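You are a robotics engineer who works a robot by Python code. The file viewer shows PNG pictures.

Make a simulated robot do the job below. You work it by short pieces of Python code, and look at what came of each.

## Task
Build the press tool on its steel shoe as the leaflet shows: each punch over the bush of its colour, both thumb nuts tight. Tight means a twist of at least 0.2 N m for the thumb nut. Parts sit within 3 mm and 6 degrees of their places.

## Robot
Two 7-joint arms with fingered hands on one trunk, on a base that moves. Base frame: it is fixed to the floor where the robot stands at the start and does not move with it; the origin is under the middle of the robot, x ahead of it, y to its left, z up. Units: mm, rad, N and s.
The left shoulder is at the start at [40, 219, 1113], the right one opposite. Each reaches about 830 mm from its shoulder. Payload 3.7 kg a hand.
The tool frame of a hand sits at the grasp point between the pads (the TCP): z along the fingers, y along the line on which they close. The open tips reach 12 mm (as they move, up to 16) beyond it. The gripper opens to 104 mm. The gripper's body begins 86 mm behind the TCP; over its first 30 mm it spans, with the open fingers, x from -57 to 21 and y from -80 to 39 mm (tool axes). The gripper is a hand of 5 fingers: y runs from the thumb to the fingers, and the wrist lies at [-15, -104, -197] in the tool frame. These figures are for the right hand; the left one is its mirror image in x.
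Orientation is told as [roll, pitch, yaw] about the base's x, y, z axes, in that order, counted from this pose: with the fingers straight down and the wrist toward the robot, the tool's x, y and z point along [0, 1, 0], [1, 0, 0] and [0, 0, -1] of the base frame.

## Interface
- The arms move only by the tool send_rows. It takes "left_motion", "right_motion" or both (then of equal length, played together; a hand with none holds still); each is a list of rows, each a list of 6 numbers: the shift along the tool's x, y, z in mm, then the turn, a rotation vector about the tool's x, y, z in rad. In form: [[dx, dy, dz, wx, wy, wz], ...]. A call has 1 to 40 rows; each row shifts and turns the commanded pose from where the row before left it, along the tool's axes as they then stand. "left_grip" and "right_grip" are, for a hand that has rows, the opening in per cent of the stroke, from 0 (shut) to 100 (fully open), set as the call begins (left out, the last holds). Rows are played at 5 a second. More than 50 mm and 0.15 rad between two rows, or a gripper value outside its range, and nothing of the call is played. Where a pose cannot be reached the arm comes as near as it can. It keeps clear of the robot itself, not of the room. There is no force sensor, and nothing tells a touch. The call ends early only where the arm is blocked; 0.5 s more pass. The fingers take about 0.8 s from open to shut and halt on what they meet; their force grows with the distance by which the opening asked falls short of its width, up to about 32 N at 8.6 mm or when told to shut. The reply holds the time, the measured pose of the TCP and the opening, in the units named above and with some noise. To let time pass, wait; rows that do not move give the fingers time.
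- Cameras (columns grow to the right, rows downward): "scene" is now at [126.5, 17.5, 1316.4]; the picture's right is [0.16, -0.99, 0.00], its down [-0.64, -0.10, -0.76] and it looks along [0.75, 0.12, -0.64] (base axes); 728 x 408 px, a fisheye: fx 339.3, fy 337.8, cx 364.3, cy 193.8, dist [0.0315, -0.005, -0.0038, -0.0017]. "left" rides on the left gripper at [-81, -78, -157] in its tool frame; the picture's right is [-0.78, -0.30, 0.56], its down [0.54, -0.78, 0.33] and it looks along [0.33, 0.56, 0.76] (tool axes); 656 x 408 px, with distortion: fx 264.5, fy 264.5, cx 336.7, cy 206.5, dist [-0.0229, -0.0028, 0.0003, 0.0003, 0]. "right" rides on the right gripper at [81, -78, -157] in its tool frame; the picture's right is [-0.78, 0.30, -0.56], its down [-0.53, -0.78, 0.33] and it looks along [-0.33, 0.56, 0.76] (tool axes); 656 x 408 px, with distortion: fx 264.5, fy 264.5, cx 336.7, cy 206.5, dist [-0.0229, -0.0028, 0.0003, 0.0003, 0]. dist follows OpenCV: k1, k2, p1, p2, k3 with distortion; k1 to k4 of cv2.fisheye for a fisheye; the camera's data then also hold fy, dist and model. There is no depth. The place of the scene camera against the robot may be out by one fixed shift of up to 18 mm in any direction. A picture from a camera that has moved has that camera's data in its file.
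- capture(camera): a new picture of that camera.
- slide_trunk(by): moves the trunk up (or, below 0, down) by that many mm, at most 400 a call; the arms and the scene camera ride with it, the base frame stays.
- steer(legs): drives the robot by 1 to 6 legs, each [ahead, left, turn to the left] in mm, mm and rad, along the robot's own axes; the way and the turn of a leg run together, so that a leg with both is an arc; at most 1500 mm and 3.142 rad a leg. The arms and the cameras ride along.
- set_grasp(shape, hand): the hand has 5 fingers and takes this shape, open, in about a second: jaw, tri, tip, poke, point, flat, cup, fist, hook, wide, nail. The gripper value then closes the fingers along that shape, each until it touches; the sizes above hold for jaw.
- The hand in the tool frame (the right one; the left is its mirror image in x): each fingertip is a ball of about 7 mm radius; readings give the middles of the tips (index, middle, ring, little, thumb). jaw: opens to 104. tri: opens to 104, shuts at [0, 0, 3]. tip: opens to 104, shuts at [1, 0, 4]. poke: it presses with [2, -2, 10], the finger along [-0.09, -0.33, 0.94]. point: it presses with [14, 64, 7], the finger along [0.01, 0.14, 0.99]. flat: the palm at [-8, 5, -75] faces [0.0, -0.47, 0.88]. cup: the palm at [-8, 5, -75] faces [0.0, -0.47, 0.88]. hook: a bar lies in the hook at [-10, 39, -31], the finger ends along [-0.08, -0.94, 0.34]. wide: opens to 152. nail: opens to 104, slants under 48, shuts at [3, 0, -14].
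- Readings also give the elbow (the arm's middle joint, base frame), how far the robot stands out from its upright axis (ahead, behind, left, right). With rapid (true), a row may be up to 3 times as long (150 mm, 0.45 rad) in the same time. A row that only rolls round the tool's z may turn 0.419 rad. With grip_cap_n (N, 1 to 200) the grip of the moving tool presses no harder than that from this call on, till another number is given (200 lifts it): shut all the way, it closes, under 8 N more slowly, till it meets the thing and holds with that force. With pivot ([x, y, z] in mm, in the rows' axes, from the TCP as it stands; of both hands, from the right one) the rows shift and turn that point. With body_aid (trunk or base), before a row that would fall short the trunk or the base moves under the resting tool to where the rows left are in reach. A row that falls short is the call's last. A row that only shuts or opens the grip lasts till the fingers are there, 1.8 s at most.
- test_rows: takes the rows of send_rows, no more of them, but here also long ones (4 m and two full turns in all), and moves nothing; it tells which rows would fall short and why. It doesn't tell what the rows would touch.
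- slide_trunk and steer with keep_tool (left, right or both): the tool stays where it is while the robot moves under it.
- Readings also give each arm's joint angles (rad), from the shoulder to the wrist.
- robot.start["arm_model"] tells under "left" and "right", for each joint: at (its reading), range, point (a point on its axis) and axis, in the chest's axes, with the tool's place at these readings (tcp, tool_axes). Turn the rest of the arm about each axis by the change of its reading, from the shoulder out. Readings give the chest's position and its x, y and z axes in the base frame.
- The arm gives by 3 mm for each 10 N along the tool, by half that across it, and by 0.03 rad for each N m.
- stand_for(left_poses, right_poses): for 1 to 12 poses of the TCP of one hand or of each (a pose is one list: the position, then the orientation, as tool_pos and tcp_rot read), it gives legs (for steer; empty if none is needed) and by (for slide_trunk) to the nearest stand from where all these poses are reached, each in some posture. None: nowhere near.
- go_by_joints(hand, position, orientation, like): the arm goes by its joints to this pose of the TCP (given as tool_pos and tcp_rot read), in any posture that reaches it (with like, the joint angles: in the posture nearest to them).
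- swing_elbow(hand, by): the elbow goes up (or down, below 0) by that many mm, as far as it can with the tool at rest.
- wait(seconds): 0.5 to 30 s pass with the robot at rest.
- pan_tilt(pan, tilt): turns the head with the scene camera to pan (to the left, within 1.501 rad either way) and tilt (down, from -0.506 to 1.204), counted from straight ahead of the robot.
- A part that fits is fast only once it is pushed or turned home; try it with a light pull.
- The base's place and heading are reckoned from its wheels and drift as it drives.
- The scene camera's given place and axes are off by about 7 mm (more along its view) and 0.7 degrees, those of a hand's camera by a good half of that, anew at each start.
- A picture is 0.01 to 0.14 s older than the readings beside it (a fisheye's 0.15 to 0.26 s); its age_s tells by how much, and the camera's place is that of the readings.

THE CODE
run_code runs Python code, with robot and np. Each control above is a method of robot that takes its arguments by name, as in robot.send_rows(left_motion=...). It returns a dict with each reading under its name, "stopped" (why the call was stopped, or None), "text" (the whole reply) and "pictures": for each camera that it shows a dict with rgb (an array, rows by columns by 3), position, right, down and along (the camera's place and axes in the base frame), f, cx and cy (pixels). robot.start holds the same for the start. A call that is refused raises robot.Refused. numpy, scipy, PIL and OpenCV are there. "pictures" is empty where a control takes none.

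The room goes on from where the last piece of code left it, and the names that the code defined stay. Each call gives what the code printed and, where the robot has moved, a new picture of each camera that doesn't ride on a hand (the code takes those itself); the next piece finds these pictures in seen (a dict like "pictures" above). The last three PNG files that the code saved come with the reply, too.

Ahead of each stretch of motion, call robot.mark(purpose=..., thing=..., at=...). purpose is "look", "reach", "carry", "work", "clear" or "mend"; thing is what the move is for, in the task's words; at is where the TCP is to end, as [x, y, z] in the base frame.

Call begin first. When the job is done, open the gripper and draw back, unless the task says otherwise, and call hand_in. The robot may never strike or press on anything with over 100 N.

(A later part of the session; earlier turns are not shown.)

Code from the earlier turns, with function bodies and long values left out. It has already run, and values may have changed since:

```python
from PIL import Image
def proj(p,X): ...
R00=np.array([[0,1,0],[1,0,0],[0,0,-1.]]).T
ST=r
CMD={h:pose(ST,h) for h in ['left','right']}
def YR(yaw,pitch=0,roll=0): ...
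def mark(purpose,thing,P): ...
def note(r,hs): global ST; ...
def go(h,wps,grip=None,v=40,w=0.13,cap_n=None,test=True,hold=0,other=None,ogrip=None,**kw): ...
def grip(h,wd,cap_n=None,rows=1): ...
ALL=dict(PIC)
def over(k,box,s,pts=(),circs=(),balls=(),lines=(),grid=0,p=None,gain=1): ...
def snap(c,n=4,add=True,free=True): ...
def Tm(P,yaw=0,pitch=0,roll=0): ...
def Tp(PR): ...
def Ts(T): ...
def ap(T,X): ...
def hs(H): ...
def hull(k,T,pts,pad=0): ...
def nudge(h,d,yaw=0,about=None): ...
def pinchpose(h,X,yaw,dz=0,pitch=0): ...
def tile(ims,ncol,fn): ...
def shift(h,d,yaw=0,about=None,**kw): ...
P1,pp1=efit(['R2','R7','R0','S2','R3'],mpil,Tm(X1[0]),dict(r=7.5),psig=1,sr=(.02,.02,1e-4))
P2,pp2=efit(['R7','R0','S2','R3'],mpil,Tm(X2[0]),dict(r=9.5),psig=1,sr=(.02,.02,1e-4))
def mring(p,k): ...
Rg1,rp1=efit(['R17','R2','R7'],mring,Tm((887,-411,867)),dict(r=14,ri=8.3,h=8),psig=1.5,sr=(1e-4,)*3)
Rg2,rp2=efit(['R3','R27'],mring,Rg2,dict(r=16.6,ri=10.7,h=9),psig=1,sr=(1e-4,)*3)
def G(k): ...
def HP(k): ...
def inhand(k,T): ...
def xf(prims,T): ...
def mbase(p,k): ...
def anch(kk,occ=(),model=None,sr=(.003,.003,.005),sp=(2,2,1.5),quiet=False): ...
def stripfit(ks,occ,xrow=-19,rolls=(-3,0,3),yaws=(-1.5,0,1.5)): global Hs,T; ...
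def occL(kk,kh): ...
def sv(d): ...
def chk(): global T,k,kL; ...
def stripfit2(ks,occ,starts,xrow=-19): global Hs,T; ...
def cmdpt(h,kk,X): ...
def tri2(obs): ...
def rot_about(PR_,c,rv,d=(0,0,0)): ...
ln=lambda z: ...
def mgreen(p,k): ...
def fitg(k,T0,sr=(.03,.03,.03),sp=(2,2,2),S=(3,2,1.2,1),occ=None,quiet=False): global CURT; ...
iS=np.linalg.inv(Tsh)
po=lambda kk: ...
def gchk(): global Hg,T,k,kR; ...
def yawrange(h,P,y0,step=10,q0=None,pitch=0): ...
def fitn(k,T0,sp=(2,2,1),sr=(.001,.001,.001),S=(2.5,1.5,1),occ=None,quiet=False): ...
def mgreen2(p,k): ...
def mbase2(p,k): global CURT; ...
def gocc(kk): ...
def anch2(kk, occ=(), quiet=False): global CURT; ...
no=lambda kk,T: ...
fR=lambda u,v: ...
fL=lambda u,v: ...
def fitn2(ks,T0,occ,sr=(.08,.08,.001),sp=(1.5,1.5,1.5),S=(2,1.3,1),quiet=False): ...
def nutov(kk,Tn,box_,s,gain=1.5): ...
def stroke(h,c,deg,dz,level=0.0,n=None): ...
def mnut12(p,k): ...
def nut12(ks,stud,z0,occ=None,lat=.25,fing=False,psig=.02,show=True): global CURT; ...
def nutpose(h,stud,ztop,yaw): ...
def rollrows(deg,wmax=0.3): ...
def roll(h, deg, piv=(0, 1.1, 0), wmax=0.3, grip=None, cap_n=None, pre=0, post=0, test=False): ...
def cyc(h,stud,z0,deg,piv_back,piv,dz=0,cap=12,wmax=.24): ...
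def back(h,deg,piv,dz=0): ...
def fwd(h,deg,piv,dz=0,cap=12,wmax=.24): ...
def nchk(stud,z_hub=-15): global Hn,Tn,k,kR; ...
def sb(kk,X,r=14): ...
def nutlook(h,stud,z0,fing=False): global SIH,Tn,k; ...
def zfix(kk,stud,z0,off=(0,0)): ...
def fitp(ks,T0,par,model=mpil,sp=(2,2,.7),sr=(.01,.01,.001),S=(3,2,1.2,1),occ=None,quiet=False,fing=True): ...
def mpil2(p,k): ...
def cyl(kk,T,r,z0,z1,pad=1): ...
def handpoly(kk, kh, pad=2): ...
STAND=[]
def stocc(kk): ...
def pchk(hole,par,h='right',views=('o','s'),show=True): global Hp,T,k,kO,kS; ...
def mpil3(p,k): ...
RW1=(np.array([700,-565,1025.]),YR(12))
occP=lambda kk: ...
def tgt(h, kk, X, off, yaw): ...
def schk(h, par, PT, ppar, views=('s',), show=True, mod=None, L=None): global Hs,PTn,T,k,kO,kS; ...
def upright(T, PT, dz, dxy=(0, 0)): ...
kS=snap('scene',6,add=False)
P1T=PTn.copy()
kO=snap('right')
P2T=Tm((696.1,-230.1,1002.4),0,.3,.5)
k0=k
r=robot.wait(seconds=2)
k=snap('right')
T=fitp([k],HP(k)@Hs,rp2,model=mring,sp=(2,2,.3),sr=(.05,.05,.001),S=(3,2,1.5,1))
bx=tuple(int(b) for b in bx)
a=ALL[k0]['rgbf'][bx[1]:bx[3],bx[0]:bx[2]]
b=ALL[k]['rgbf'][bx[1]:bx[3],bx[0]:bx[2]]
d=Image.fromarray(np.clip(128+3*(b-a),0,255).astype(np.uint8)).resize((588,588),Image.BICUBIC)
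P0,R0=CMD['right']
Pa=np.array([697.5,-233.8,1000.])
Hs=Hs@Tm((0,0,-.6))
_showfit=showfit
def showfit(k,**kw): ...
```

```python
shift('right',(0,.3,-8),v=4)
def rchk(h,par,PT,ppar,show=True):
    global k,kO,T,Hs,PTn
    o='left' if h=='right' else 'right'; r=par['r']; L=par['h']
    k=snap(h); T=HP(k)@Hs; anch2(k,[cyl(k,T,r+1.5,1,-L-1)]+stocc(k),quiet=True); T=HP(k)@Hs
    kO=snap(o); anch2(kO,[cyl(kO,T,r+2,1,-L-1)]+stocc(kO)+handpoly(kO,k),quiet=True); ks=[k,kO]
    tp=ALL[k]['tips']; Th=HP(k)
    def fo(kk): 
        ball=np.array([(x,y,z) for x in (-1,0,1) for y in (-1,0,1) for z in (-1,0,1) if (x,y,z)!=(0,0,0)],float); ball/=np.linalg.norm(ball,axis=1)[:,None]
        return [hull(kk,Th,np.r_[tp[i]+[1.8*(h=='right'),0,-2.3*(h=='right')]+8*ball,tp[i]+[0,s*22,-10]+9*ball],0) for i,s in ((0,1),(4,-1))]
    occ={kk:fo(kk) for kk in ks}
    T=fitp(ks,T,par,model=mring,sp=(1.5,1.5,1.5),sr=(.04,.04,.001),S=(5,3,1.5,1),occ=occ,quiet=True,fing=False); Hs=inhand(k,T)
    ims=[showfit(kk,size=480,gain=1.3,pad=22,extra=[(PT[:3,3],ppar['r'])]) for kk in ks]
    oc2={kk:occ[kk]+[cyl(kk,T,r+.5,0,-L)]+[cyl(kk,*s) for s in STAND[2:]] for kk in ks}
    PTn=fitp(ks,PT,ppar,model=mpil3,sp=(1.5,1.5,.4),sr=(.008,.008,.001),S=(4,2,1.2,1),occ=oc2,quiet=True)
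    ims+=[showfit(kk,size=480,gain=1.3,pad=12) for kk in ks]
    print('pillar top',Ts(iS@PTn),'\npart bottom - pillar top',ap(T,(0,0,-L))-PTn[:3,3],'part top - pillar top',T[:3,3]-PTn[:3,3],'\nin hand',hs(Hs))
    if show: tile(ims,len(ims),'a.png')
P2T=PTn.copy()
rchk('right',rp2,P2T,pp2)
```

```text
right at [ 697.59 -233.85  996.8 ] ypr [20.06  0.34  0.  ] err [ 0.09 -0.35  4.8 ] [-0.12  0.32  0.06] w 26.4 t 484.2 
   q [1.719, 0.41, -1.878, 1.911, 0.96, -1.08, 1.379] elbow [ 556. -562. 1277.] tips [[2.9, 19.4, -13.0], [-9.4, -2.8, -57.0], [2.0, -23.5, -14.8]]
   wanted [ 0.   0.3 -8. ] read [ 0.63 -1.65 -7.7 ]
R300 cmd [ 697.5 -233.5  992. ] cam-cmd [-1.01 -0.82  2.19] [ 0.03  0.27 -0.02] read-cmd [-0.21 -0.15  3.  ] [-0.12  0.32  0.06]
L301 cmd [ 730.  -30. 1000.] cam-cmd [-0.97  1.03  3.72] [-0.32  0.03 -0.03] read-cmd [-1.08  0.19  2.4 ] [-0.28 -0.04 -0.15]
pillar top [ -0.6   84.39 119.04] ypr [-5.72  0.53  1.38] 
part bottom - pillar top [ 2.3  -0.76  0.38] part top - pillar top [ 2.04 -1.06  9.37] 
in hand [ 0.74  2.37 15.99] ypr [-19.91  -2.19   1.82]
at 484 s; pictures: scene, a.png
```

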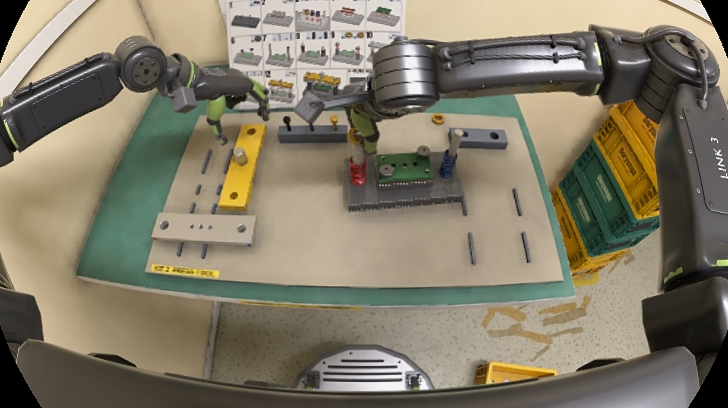

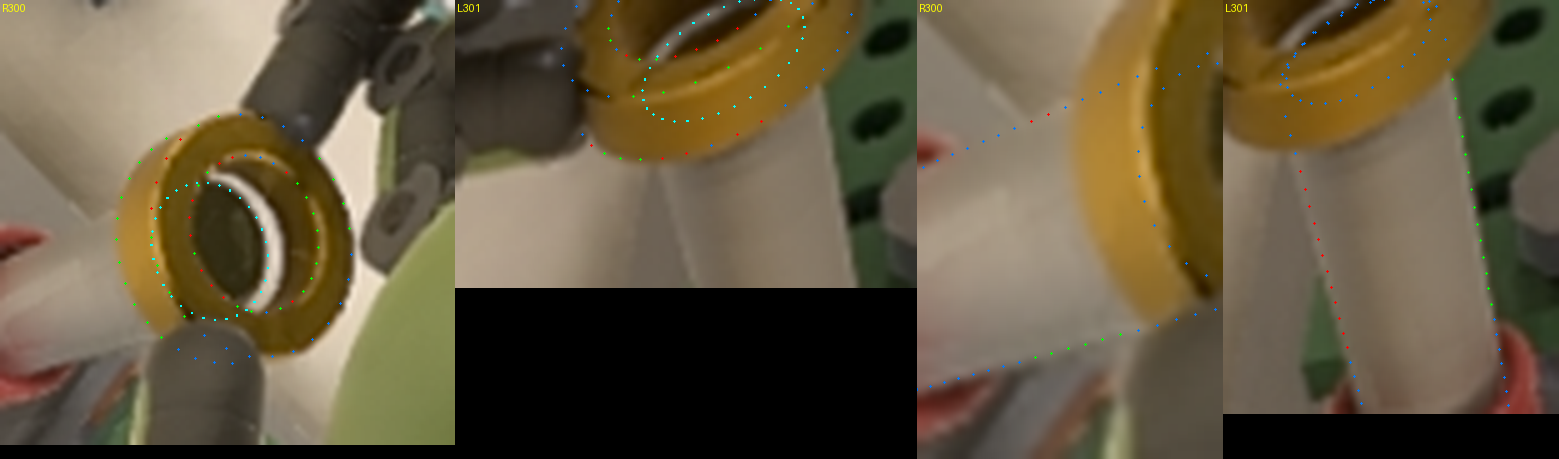

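```python
u=proj(G(kO),T[:3,3])[0]; print(u)
a=over(kO,(u[0]-40,0,u[0]+45,70),10,gain=1.5,grid=10)
u=proj(G(k),T[:3,3])[0]
b=over(k,(u[0]-50,u[1]-35,u[0]+30,u[1]+35),10,gain=1.5,grid=10)
tile([a,b],2,'a.png')
```

```text
[458.89  -1.64]
at 484 s; pictures: a.png
```

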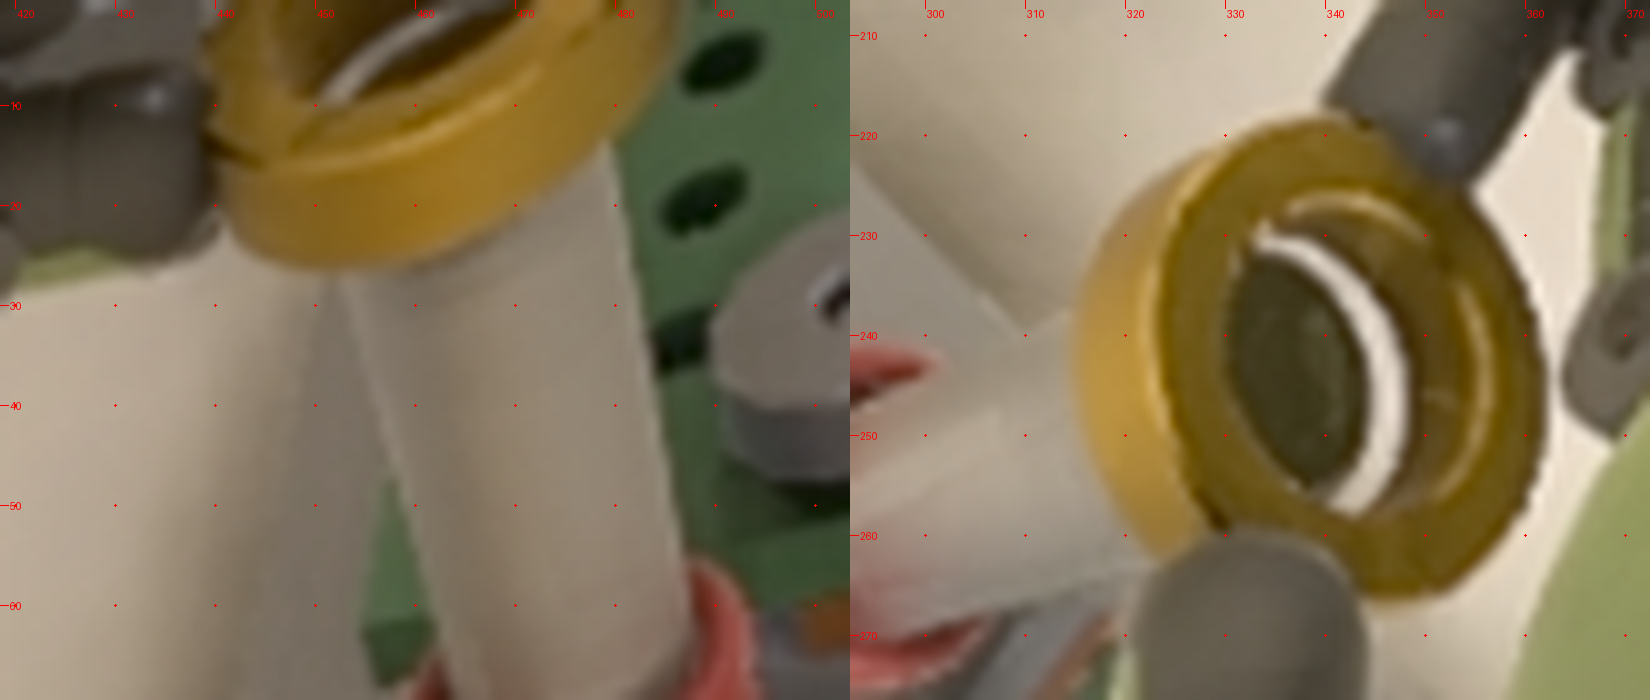

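```python
shift('right',(0,0,-14),v=3)
k=snap('right'); kO=snap('left'); T=HP(k)@Hs
tile([over(k,sb(k,T[:3,3],50),7,gain=1.4),over(kO,(415,0,515,100),7,gain=1.4)],2,'a.png')
```

```text
right at [ 697.72 -234.33  982.7 ] ypr [20.06  0.34  0.  ] err [ 0.22 -0.83  4.7 ] [-0.12  0.32  0.06] w 26.4 t 485.9 
   q [1.688, 0.405, -1.888, 1.901, 0.922, -1.072, 1.391] elbow [ 555. -563. 1265.] tips [[3.5, 20.2, -14.1], [-9.4, -2.8, -57.0], [2.0, -23.5, -14.8]]
   wanted [  0   0 -14] read [  0.13  -0.48 -14.1 ]
R302 cmd [ 697.5 -233.5  978. ] cam-cmd [-0.29 -0.07  2.11] [-0.01  0.23  0.14] read-cmd [-0.08 -0.63  2.9 ] [-0.12  0.32  0.06]
L303 cmd [ 730.  -30. 1000.] cam-cmd [-1.04  0.83  3.72] [-0.32  0.03 -0.05] read-cmd [-1.15  0.01  2.5 ] [-0.28 -0.04 -0.26]
at 486 s; pictures: scene, a.png
```

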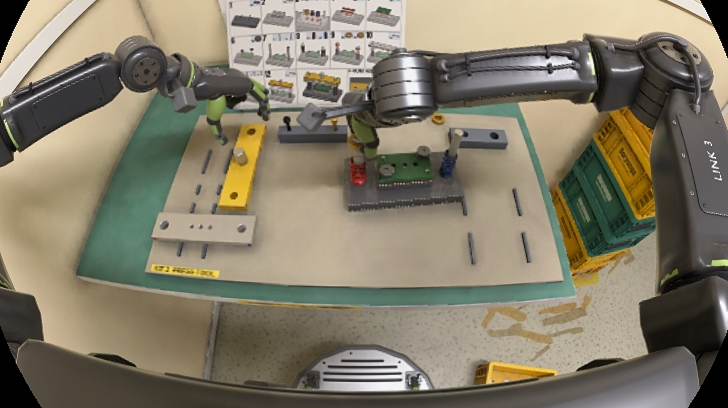

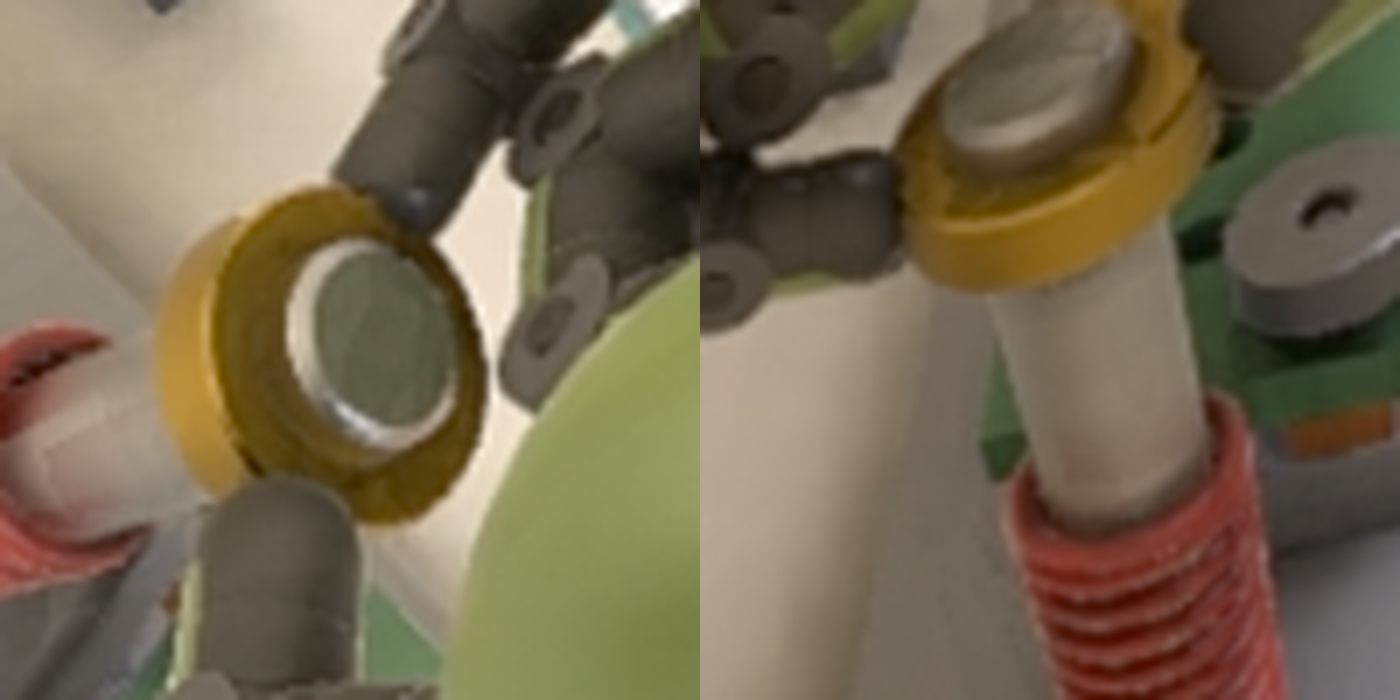

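```python
P0,R0=CMD['right']
go('right',[(P0+[0,.3,-8],R0)],v=4,test=False)
mark('clear','large brass ring',P0+[0,0,36])
grip('right',44,rows=2)
go('right',[(P0+[0,0,36],R0)],v=22,test=False)
Pr,Rr=pinchpose('right',(884.2,-409.8,890),-5); Pr=Pr-(Rr@R00.T)@np.array([0,2,0])
mark('reach','small brass ring',Pr)
go('right',[((760,-275,1020),YR(14)),((860,-380,975),YR(0)),(Pr,Rr)],grip=40)
kR=snap('right'); kO=snap('left')
RS=fitp([kR],Tm((884.2,-409.8,868.2)),rp1,model=mring,sp=(3,3,.5),sr=(.001,.001,.001),S=(4,2.5,1.5,1)); print(hs(inhand(kR,RS)))
tile([showfit(kR,size=600,gain=1.1,pad=60),over(kO,(330,0,600,200),3,gain=1.3)],2,'a.png')
```

```text
right at [ 697.29 -231.68  974.6 ] ypr [20.06  0.29  0.06] err [-0.21  1.52  4.6 ] [-0.04  0.29  0.05] w 26.4 t 486.7 
   q [1.67, 0.403, -1.895, 1.897, 0.901, -1.068, 1.4] elbow [ 556. -562. 1261.] tips [[3.5, 20.2, -14.1], [-9.4, -2.8, -57.0], [2.0, -23.5, -14.8]]
right at [ 697.72 -234.33  973.1 ] ypr [20.06  0.29  0.17] err [ 0.22 -1.13  3.1 ] [0.06 0.33 0.05] w 43.9 t 488.2 
   q [1.669, 0.403, -1.895, 1.895, 0.897, -1.068, 1.4] elbow [ 559. -560. 1259.] tips [[1.3, 29.0, -14.1], [-8.6, -3.9, -45.7], [1.4, -29.8, -14.3]]
right at [ 697.78 -232.85 1018.4 ] ypr [20.06  0.17  0.06] err [0.28 0.65 4.4 ] [-0.01  0.18  0.06] w 43.9 t 489.2 
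   q [1.765, 0.415, -1.852, 1.918, 1.023, -1.1, 1.351] elbow [ 553. -567. 1289.] tips [[1.3, 29.0, -14.1], [-9.2, -3.6, -47.1], [1.4, -29.8, -14.3]]
right at [ 883.71 -412.26  891.2 ] ypr [-4.81  0.29 -0.  ] err [-0.36  1.34  3.5 ] [0.02 0.29 0.19] w 40.6 t 491.7 
   q [1.489, 0.44, -1.951, 1.121, 1.059, -0.77, 1.127] elbow [ 552. -574. 1205.] tips [[1.6, 26.3, -14.2], [-9.2, -3.6, -47.1], [1.1, -27.6, -14.4]]
R304 cmd [ 884.07 -413.6   887.7 ] cam-cmd [-0.39  0.29  1.24] [0.08 0.35 0.09] read-cmd [-0.66  1.54  1.7 ] [0.02 0.29 0.19]
L305 cmd [ 730.  -30. 1000.] cam-cmd [-1.08  0.7   3.85] [-0.31  0.02 -0.04] read-cmd [-1.1  -0.12  2.6 ] [-0.28 -0.04 -0.26]
fit ['R304'] [ 883.82 -410.47  868.38] ypr [ 0. -0. -0.] {'r': 14.62, 'ri': 8.69, 'h': 9.34} sd [0.17 0.21 0.42] [0.06 0.06 0.06] n [71] rms 0.24
[ -0.12   2.58 -20.15] ypr [ 4.92 -0.18 -0.03]
at 492 s; pictures: scene, a.png
```

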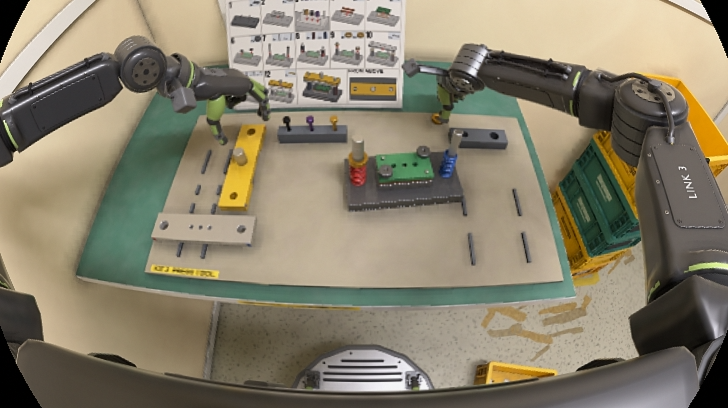

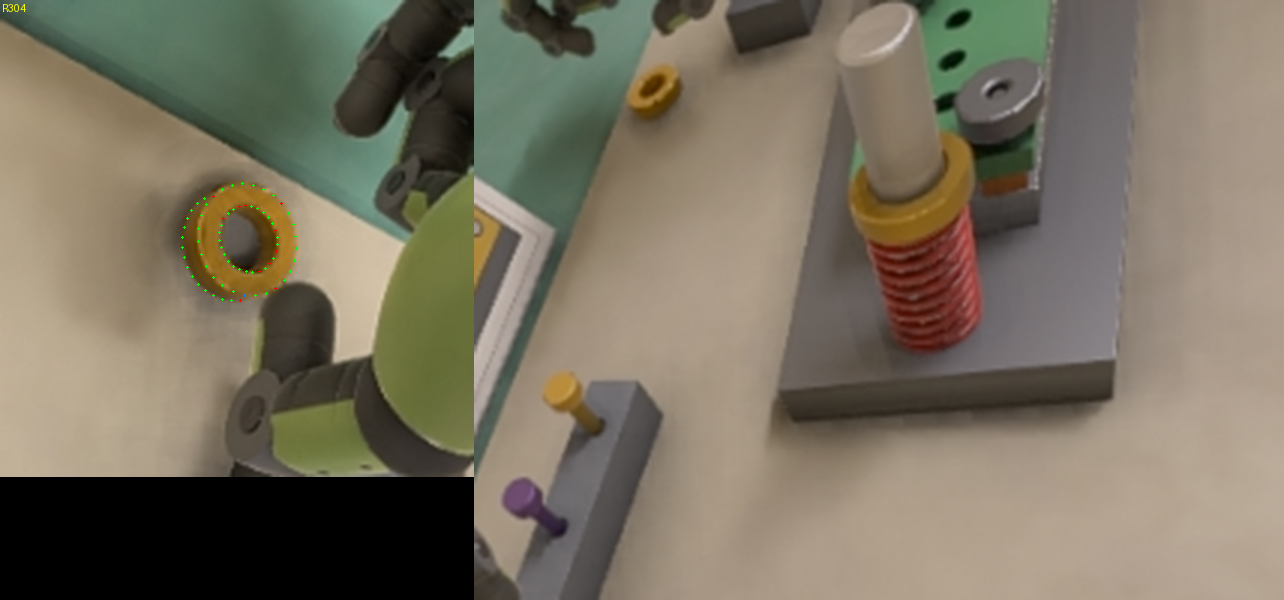

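```python
RLT=Tm((*P2T[:2,3],950.6)); STAND.append((RLT,17,0,-9))
Pg,Rg=tgt('right',kR,RS[:3,3],(0,3.3,18.2),-5); print(Pg)
mark('reach','small brass ring',Pg)
go('right',[(Pg+[0,0,14],Rg),(Pg,Rg)],v=11)
k=snap('right'); T=fitp([k],RS,rp1,model=mring,sp=(2,2,.5),sr=(.001,.001,.001)); Hs=inhand(k,T); print(hs(Hs))
tile([showfit(k,size=700,gain=1.1,pad=45)],1,'a.png')
```

```text
[ 883.82 -414.3   849.35]
right at [ 883.74 -415.94  853.8 ] ypr [-4.81  0.29 -0.06] err [-0.09 -1.64  4.45] [-0.03  0.29  0.19] w 40.6 t 493.3 
   q [1.408, 0.41, -1.948, 1.042, 1.012, -0.712, 1.138] elbow [ 549. -561. 1181.] tips [[1.6, 26.3, -14.2], [-9.2, -3.6, -47.1], [1.1, -27.6, -14.4]]
R306 cmd [ 883.82 -414.3   849.35] cam-cmd [-2.14 -2.05  3.05] [-0.01  0.18  0.02] read-cmd [-0.39 -1.44  2.65] [-0.03  0.29  0.19]
fit ['R306'] [ 883.44 -409.8   868.39] ypr [ 0.   -0.   -0.01] {'r': 14.63, 'ri': 8.68, 'h': 9.34} sd [0.21 0.22 0.4 ] [0.06 0.06 0.06] n [71] rms 0.28
[-0.24  5.43 17.48] ypr [ 4.94 -0.13  0.01]
at 493 s; pictures: scene, a.png
```

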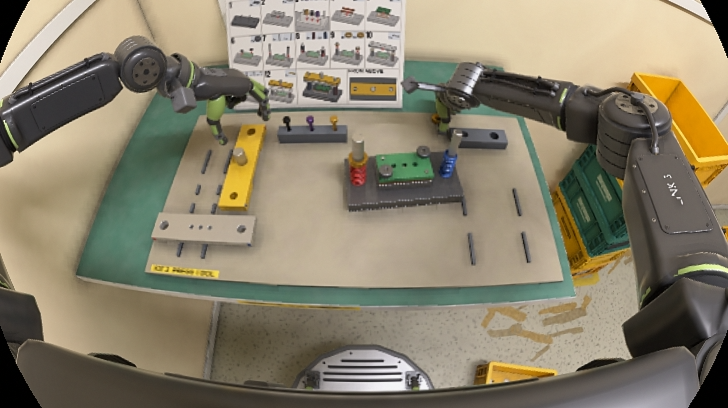

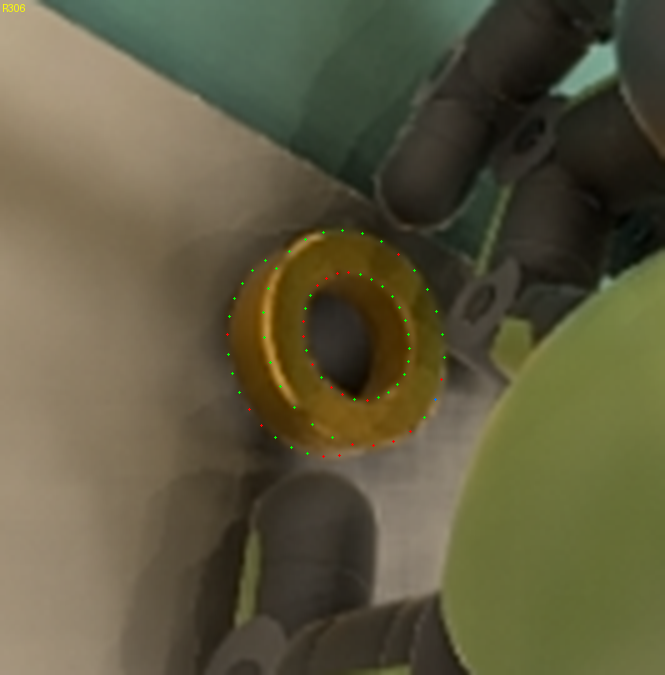

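```python
shift('right',(-.8,2.1,-1.1))
k=snap('right'); T=fitp([k],RS,rp1,model=mring,sp=(2,2,.3),sr=(.001,.001,.001)); Hs=inhand(k,T); print(hs(Hs))
e=(Tp(((0,0,0),R00))@Hs)[:3,3]; ims=[showfit(k,size=500,gain=1.1,pad=35)]
if abs(e[1]-3.2)<1.5:
    grip('right',0,cap_n=5)
    k=snap('right'); T=fitp([k],T,rp1,model=mring,sp=(2,2,.3),sr=(.03,.03,.001)); Hs=inhand(k,T); print(hs(Hs)); ims.append(showfit(k,size=500,gain=1.1,pad=35))
    if ST['right_grip_width']>15:
        mark('carry','small brass ring',(713,-403,1000))
        go('right',[nudge('right',(0,0,16))],v=8,test=False)
        k=snap('right'); T=fitp([k],HP(k)@Hs,rp1,model=mring,sp=(2,2,.3),sr=(.05,.05,.001),S=(4,2.5,1.5,1)); Hs=inhand(k,T); print(hs(Hs)); ims.append(showfit(k,size=500,gain=1.1,pad=35))
tile(ims,len(ims),'a.png')
```

```text
right at [ 881.66 -414.13  852.2 ] ypr [-4.81  0.23 -0.06] err [-1.36 -1.94  3.95] [-0.04  0.23  0.19] w 40.9 t 494.2 
   q [1.407, 0.407, -1.948, 1.042, 1.007, -0.716, 1.145] elbow [ 552. -560. 1180.] tips [[1.4, 27.6, -13.9], [-9.2, -3.6, -47.1], [1.1, -27.6, -14.4]]
   wanted [-0.8  2.1 -1.1] read [-2.07  1.81 -1.6 ]
R307 cmd [ 883.02 -412.2   848.25] cam-cmd [-2.23 -0.84  3.2 ] [0.02 0.25 0.09] read-cmd [-1.66 -1.74  2.15] [-0.04  0.23  0.19]
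fit ['R307'] [ 882.94 -409.78  868.27] ypr [ 0.   -0.   -0.01] {'r': 14.62, 'ri': 8.68, 'h': 9.33} sd [0.16 0.16 0.28] [0.06 0.06 0.06] n [66] rms 0.27
[ 0.66  3.22 18.58] ypr [ 4.92 -0.14 -0.  ]
right at [ 881.25 -414.08  851.8 ] ypr [-4.81  0.29 -0.06] err [-1.77 -1.88  3.55] [-0.03  0.29  0.19] w 25.0 t 495.7 
   q [1.405, 0.405, -1.948, 1.042, 1.007, -0.716, 1.145] elbow [ 552. -560. 1180.] tips [[2.9, 19.3, -13.9], [-9.1, -4.1, -52.7], [1.6, -21.2, -14.8]]
R308 cmd [ 883.02 -412.2   848.25] cam-cmd [-2.63 -0.74  2.85] [0.02 0.3  0.1 ] read-cmd [-2.07 -1.68  1.75] [-0.03  0.29  0.19]
fit ['R308'] [ 881.92 -410.21  868.14] ypr [0.04 1.54 3.3 ] {'r': 14.62, 'ri': 8.68, 'h': 9.34} sd [0.18 0.18 0.29] [0.82 0.94 0.06] n [50] rms 0.28
[-0.11  2.67 18.65] ypr [4.96 1.38 3.3 ]
right at [ 882.61 -413.11  868.6 ] ypr [-4.81  0.29 -0.06] err [-0.41 -0.92  4.35] [-0.03  0.29  0.19] w 24.6 t 496.5 
   q [1.435, 0.422, -1.936, 1.082, 1.018, -0.747, 1.14] elbow [ 555. -566. 1187.] tips [[2.7, 19.4, -12.8], [-8.6, -3.1, -57.3], [1.6, -21.2, -14.8]]
R309 cmd [ 883.02 -412.2   864.25] cam-cmd [-0.72  0.12  3.22] [0.07 0.35 0.11] read-cmd [-0.71 -0.72  2.55] [-0.03  0.29  0.19]
fit ['R309'] [ 883.44 -409.6   884.47] ypr [0.05 0.57 3.43] {'r': 14.62, 'ri': 8.69, 'h': 9.34} sd [0.19 0.18 0.29] [0.99 1.13 0.06] n [49] rms 0.29
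[ 0.51  2.84 18.65] ypr [4.96 0.39 3.42]
at 497 s; pictures: scene, a.png
```

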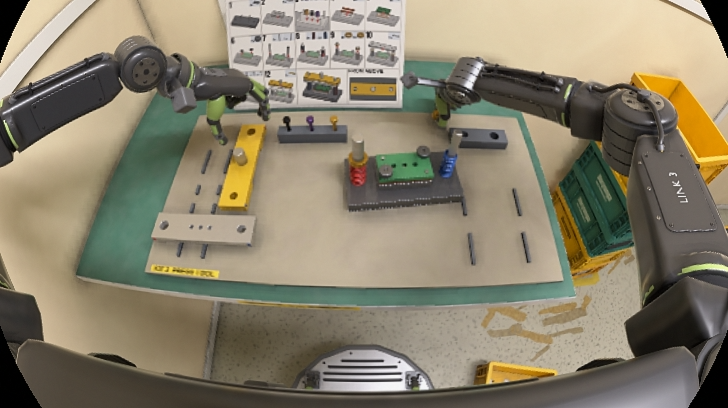

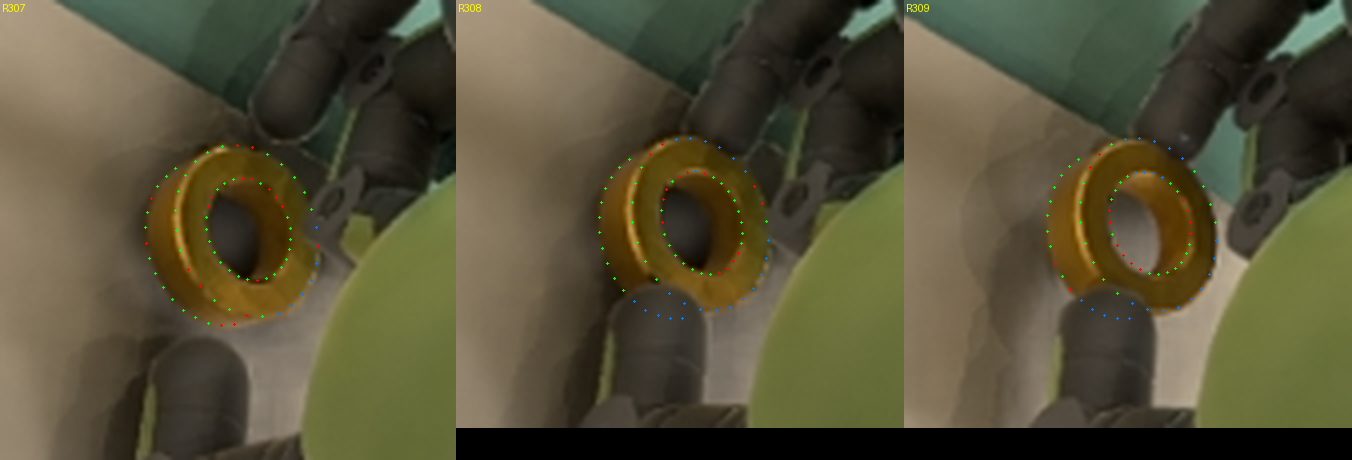

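```python
P0,R0=CMD['right']; Pa=np.array([713.4,-401.8,998.])
mark('carry','small brass ring',Pa)
go('right',[(P0+[0,0,45],R0),((862,-410,990),R0),((795,-406,1018),R0),((730,-403,1012),R0),(Pa,R0)],v=30)
Hs0=Hs.copy()
def ringview(par,PT,ppar,dz=0):
    global k,kS,T,PTn,Hs
    k=snap('right'); T=HP(k)@Hs; L=par['h']; anch2(k,[cyl(k,T,par['r']+1.5,1,-L-1)]+stocc(k),quiet=True); T=HP(k)@Hs
    T=fitp([k],T,par,model=mring,sp=(2,2,.1),sr=(.04,.04,.001),S=(3,2,1.5,1),quiet=True); Hs=inhand(k,T)
    kS=snap('scene',6,add=False); anch2(kS,[cyl(kS,T,par['r']+2,1,-L-1)]+stocc(kS)+handpoly(kS,k),quiet=True)
    print('in hand',hs(Hs),'bottom - pillar top',ap(T,(0,0,-L))-PT[:3,3])
    cs=[(T[:3,3],par['r']),(ap(T,(0,0,-L)),par['ri'],(0,255,0)),(PT[:3,3]-[0,0,1.2],ppar['r'],(255,0,255)),(PT[:3,3]-[0,0,35],ppar['r'],(255,0,255))]
    tile([over(kk,sb(kk,T[:3,3]-[0,0,12],r),s,gain=1.3,circs=cs) for kk,r,s in ((k,45,8),(kS,22,16))],2,'a.png')
ringview(rp1,P1T,pp1)
```

```text
right at [ 713.08 -400.81 1002.2 ] ypr [-5.33  0.23 -0.06] err [-0.32  0.99  4.2 ] [-0.04  0.23 -0.33] w 24.6 t 499.8 
   q [1.78, 0.787, -1.95, 2.047, 0.927, -1.206, 1.538] elbow [ 490. -666. 1278.] tips [[2.7, 19.4, -12.8], [-8.6, -3.1, -57.3], [1.6, -21.2, -14.8]]
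R310 cmd [ 713.4 -401.8  998. ] cam-cmd [-1.51  0.72  2.38] [ 0.02  0.32 -0.45] read-cmd [-0.62  1.19  2.4 ] [-0.04  0.23 -0.33]
picture S311
in hand [ 0.07  2.68 18.65] ypr [ 4.98 -0.63  5.15] bottom - pillar top [1.28 1.28 5.95]
at 500 s; pictures: scene, a.png
```

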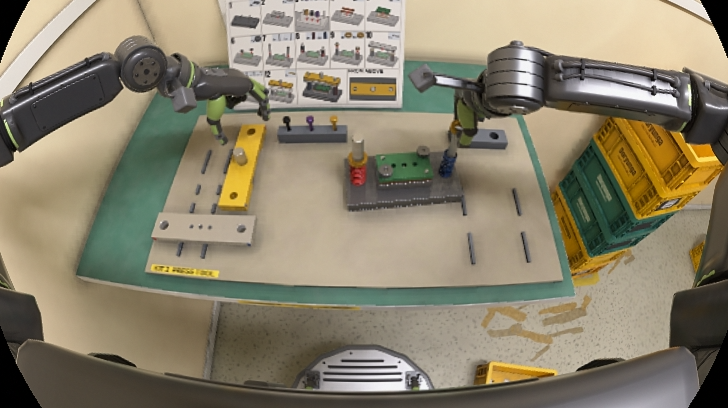

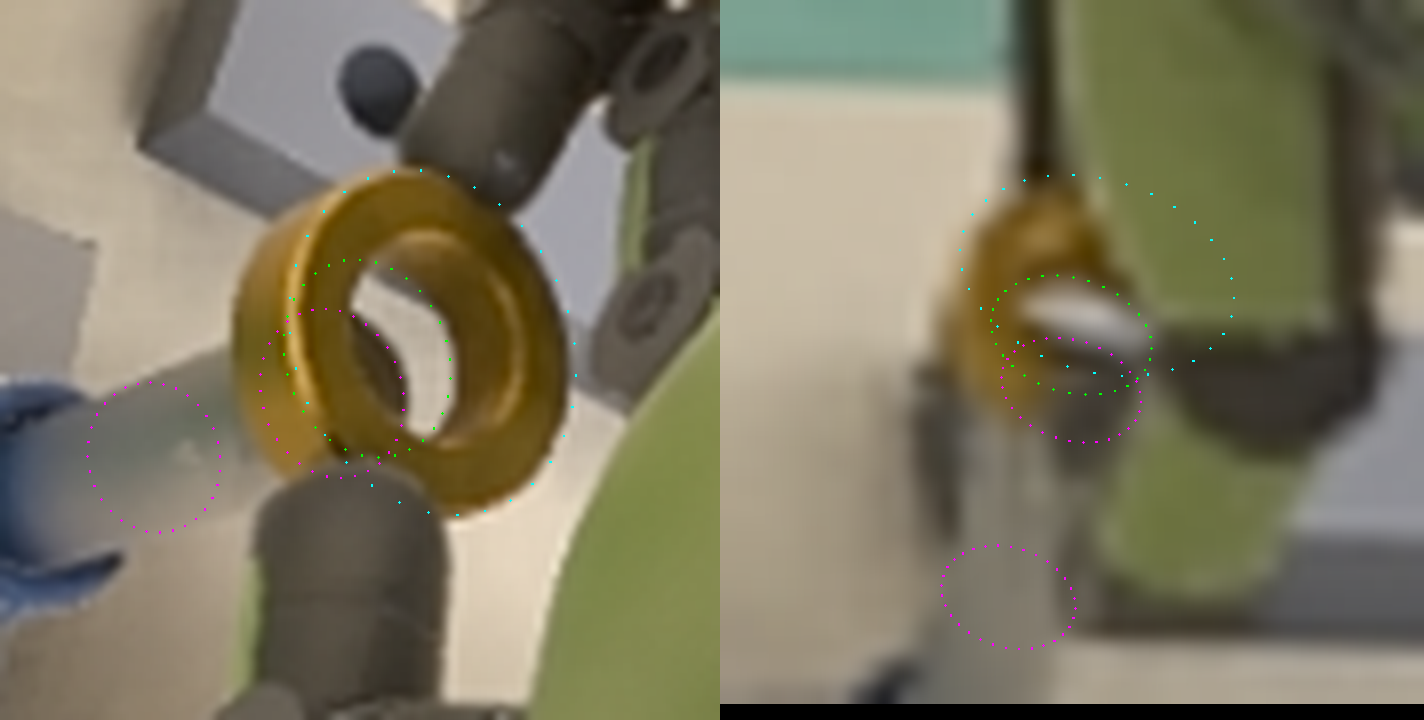

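```python
shift('right',(-1.2,-1.0,-4.3),v=4)
ringview(rp1,P1T,pp1)
```

```text
right at [ 711.34 -402.7   997.6 ] ypr [-5.33  0.11 -0.06] err [-0.86  0.1   3.9 ] [-0.05  0.12 -0.33] w 24.6 t 500.4 
   q [1.773, 0.792, -1.955, 2.053, 0.915, -1.203, 1.541] elbow [ 490. -667. 1277.] tips [[2.7, 19.4, -12.8], [-8.6, -3.1, -57.3], [1.6, -21.2, -14.8]]
   wanted [-1.2 -1.  -4.3] read [-1.73 -1.89 -4.6 ]
R312 cmd [ 712.2 -402.8  993.7] cam-cmd [-1.19  0.09  2.06] [-0.02  0.22 -0.34] read-cmd [-1.16  0.3   2.1 ] [-0.05  0.12 -0.33]
picture S313
in hand [ 0.22  2.73 18.64] ypr [ 4.98 -0.21  5.29] bottom - pillar top [-0.15 -0.32  2.48]
at 500 s; pictures: scene, a.png
```

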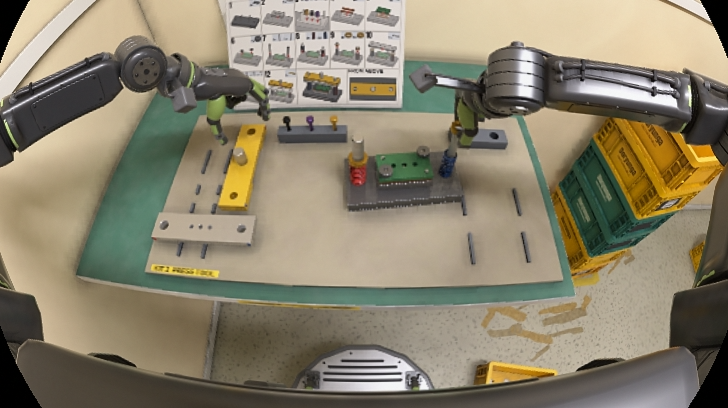

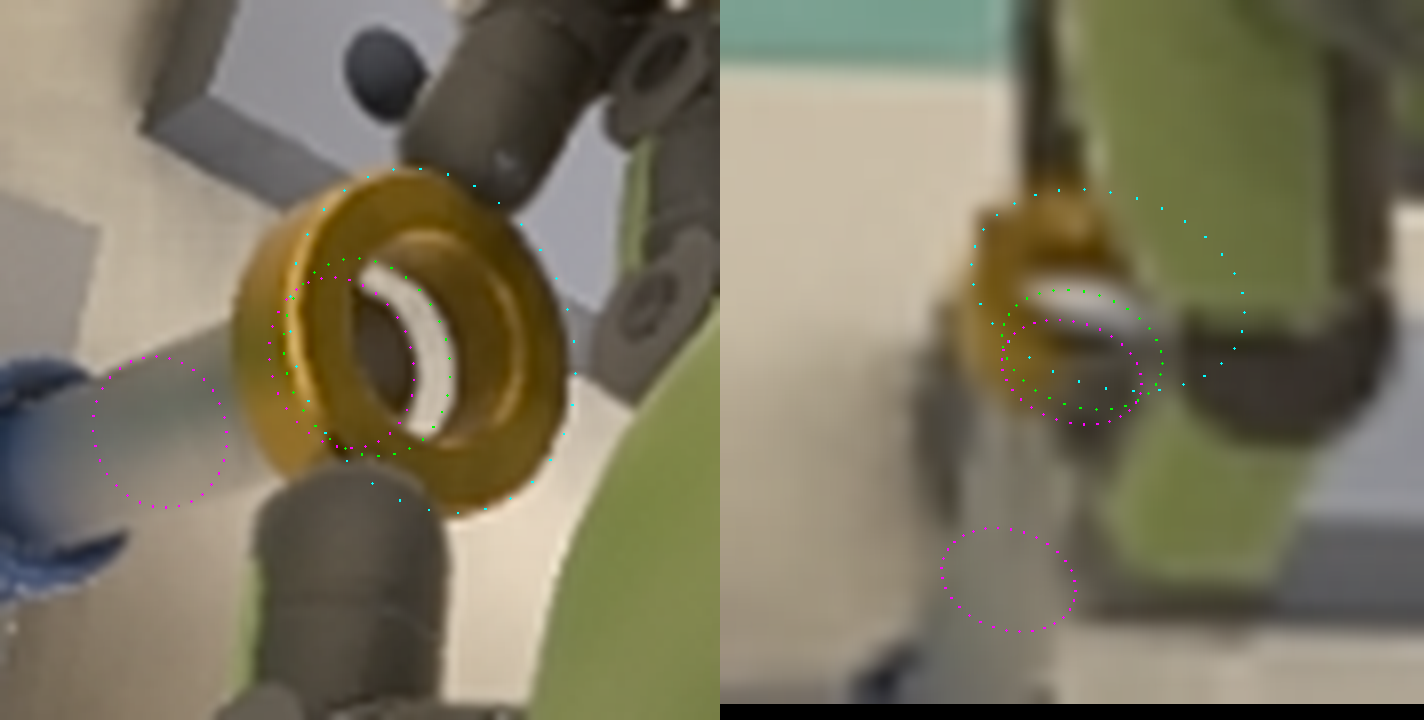

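```python
go('right',[nudge('right',(-.2,.6,-1.5)),nudge('right',(-.2,.6,-15))],v=3,test=False)
ringview(rp1,P1T,pp1)
```

```text
right at [ 712.48 -401.75  982.5 ] ypr [-5.33  0.23 -0.06] err [0.48 0.45 3.8 ] [-0.04  0.23 -0.33] w 24.6 t 502.1 
   q [1.738, 0.785, -1.962, 2.044, 0.874, -1.192, 1.56] elbow [ 493. -666. 1272.] tips [[2.7, 19.4, -12.8], [-8.6, -3.1, -57.3], [1.6, -21.2, -14.8]]
R314 cmd [ 712.  -402.2  978.7] cam-cmd [-0.54  1.56  3.12] [ 0.03  0.19 -0.32] read-cmd [0.18 0.65 2.  ] [-0.04  0.23 -0.33]
picture S315
in hand [-0.13  2.47 18.64] ypr [ 4.98 -0.59  4.3 ] bottom - pillar top [  0.15   0.21 -11.49]
at 502 s; pictures: scene, a.png
```

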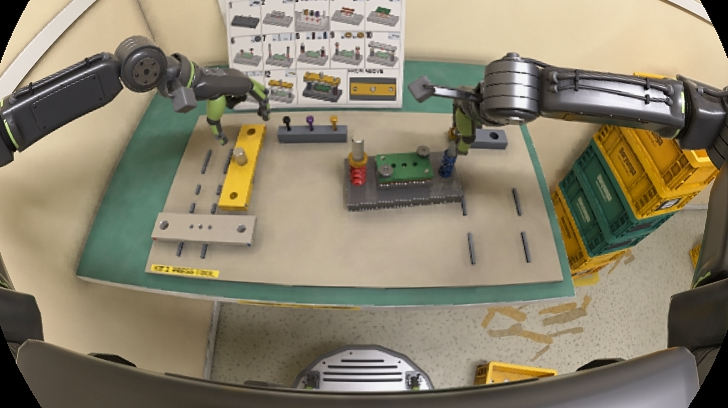

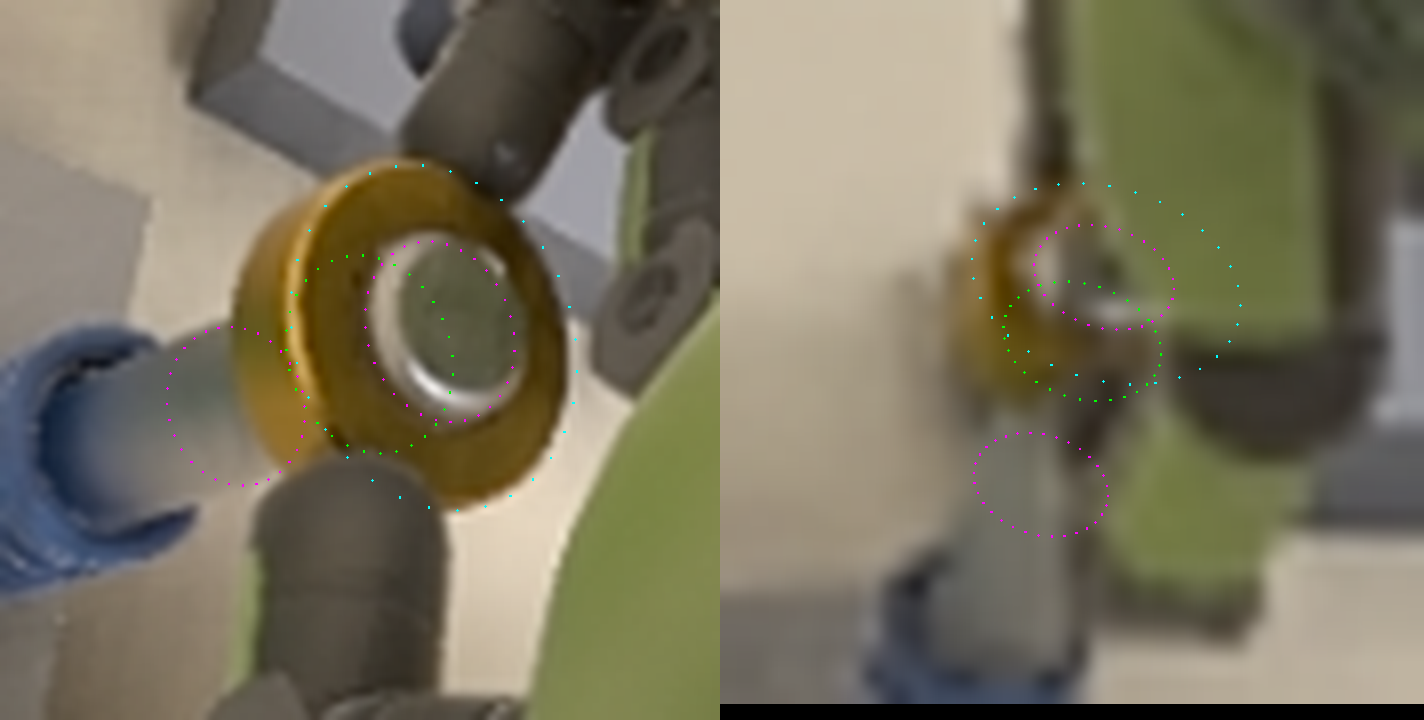

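```python
P0,R0=CMD['right']
go('right',[(P0+[0,0,-9],R0)],v=4.5,test=False)
mark('clear','small brass ring',RW1[0])
grip('right',41,rows=2)
go('right',[(P0+[0,0,38],R0)],v=24,test=False)
Pl,Rl=pinchpose('left',(591.3,68,925),0)
mark('reach','punch holder plate',Pl)
go('left',[((650,30,985),YR(-18)),(Pl,Rl)],grip=74,other=[((708,-470,1025),YR(3)),RW1])
kL=snap('left'); kR=snap('right'); kS=snap('scene',6,add=False)
RST=Tm((*P1T[:2,3],950.6)); STAND.append((RST,15,0,-9))
tile([Image.fromarray(ALL[x]['rgb']).resize((984,612)) for x in (kL,kR)],1,'a.png')
```

```text
right at [ 711.7  -402.09  973.2 ] ypr [-5.33  0.23 -0.06] err [-0.3   0.11  3.5 ] [-0.04  0.23 -0.33] w 24.6 t 502.8 
   q [1.716, 0.784, -1.969, 2.037, 0.848, -1.183, 1.573] elbow [ 493. -666. 1263.] tips [[2.7, 19.4, -12.8], [-8.6, -3.1, -57.3], [1.6, -21.2, -14.8]]
right at [ 711.85 -401.71  973.3 ] ypr [-5.33  0.11 -0.06] err [-0.15  0.49  3.6 ] [-0.05  0.12 -0.33] w 41.8 t 504.2 
   q [1.714, 0.782, -1.967, 2.037, 0.848, -1.183, 1.573] elbow [ 493. -666. 1263.] tips [[2.1, 28.2, -14.3], [-9.1, -4.2, -46.8], [1.1, -29.0, -14.9]]
right at [ 710.71 -402.66 1021.5 ] ypr [-5.33  0.11 -0.06] err [-1.29 -0.46  4.8 ] [-0.05  0.12 -0.33] w 41.9 t 505.3 
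   q [1.824, 0.799, -1.929, 2.063, 0.981, -1.23, 1.51] elbow [ 485. -669. 1290.] tips [[2.1, 28.2, -14.3], [-9.1, -4.2, -46.8], [1.1, -29.0, -14.9]]
left at [590.29  69.43 929.3 ] ypr [-0.28 -0.06  0.  ] err [-0.71  0.73  4.3 ] [-0.   -0.06 -0.28] w 74.3 t 508.1 
   q [1.595, 1.463, -2.068, 2.361, 0.567, -0.939, 1.264] elbow [ 313.  296. 1230.] tips [[-9.3, 44.1, 4.0], [7.5, 43.8, 3.6], [0.5, -44.5, 3.0]]
right at [ 698.95 -565.51 1030.  ] ypr [11.86  0.11 -0.23] err [-1.05 -0.51  5.  ] [-0.25  0.06 -0.14] w 41.9 t 508.1 
   q [1.885, 1.326, -1.96, 1.974, 1.278, -0.89, 0.557] elbow [ 349. -757. 1257.] tips [[2.1, 28.2, -14.3], [-9.1, -4.2, -46.8], [1.1, -29.0, -14.9]]
L316 cmd [591.   68.7 925. ] cam-cmd [-0.04 -1.53  4.28] [-0.06 -0.19 -0.3 ] read-cmd [-0.71  0.43  4.7 ] [-0.   -0.06 -0.28]
R317 cmd [ 700. -565. 1025.] cam-cmd [-3.5  -0.9   3.09] [-0.18  0.01 -0.23] read-cmd [-1.35 -0.31  3.2 ] [-0.25  0.06 -0.14]
picture S318
at 508 s; pictures: scene, a.png
```

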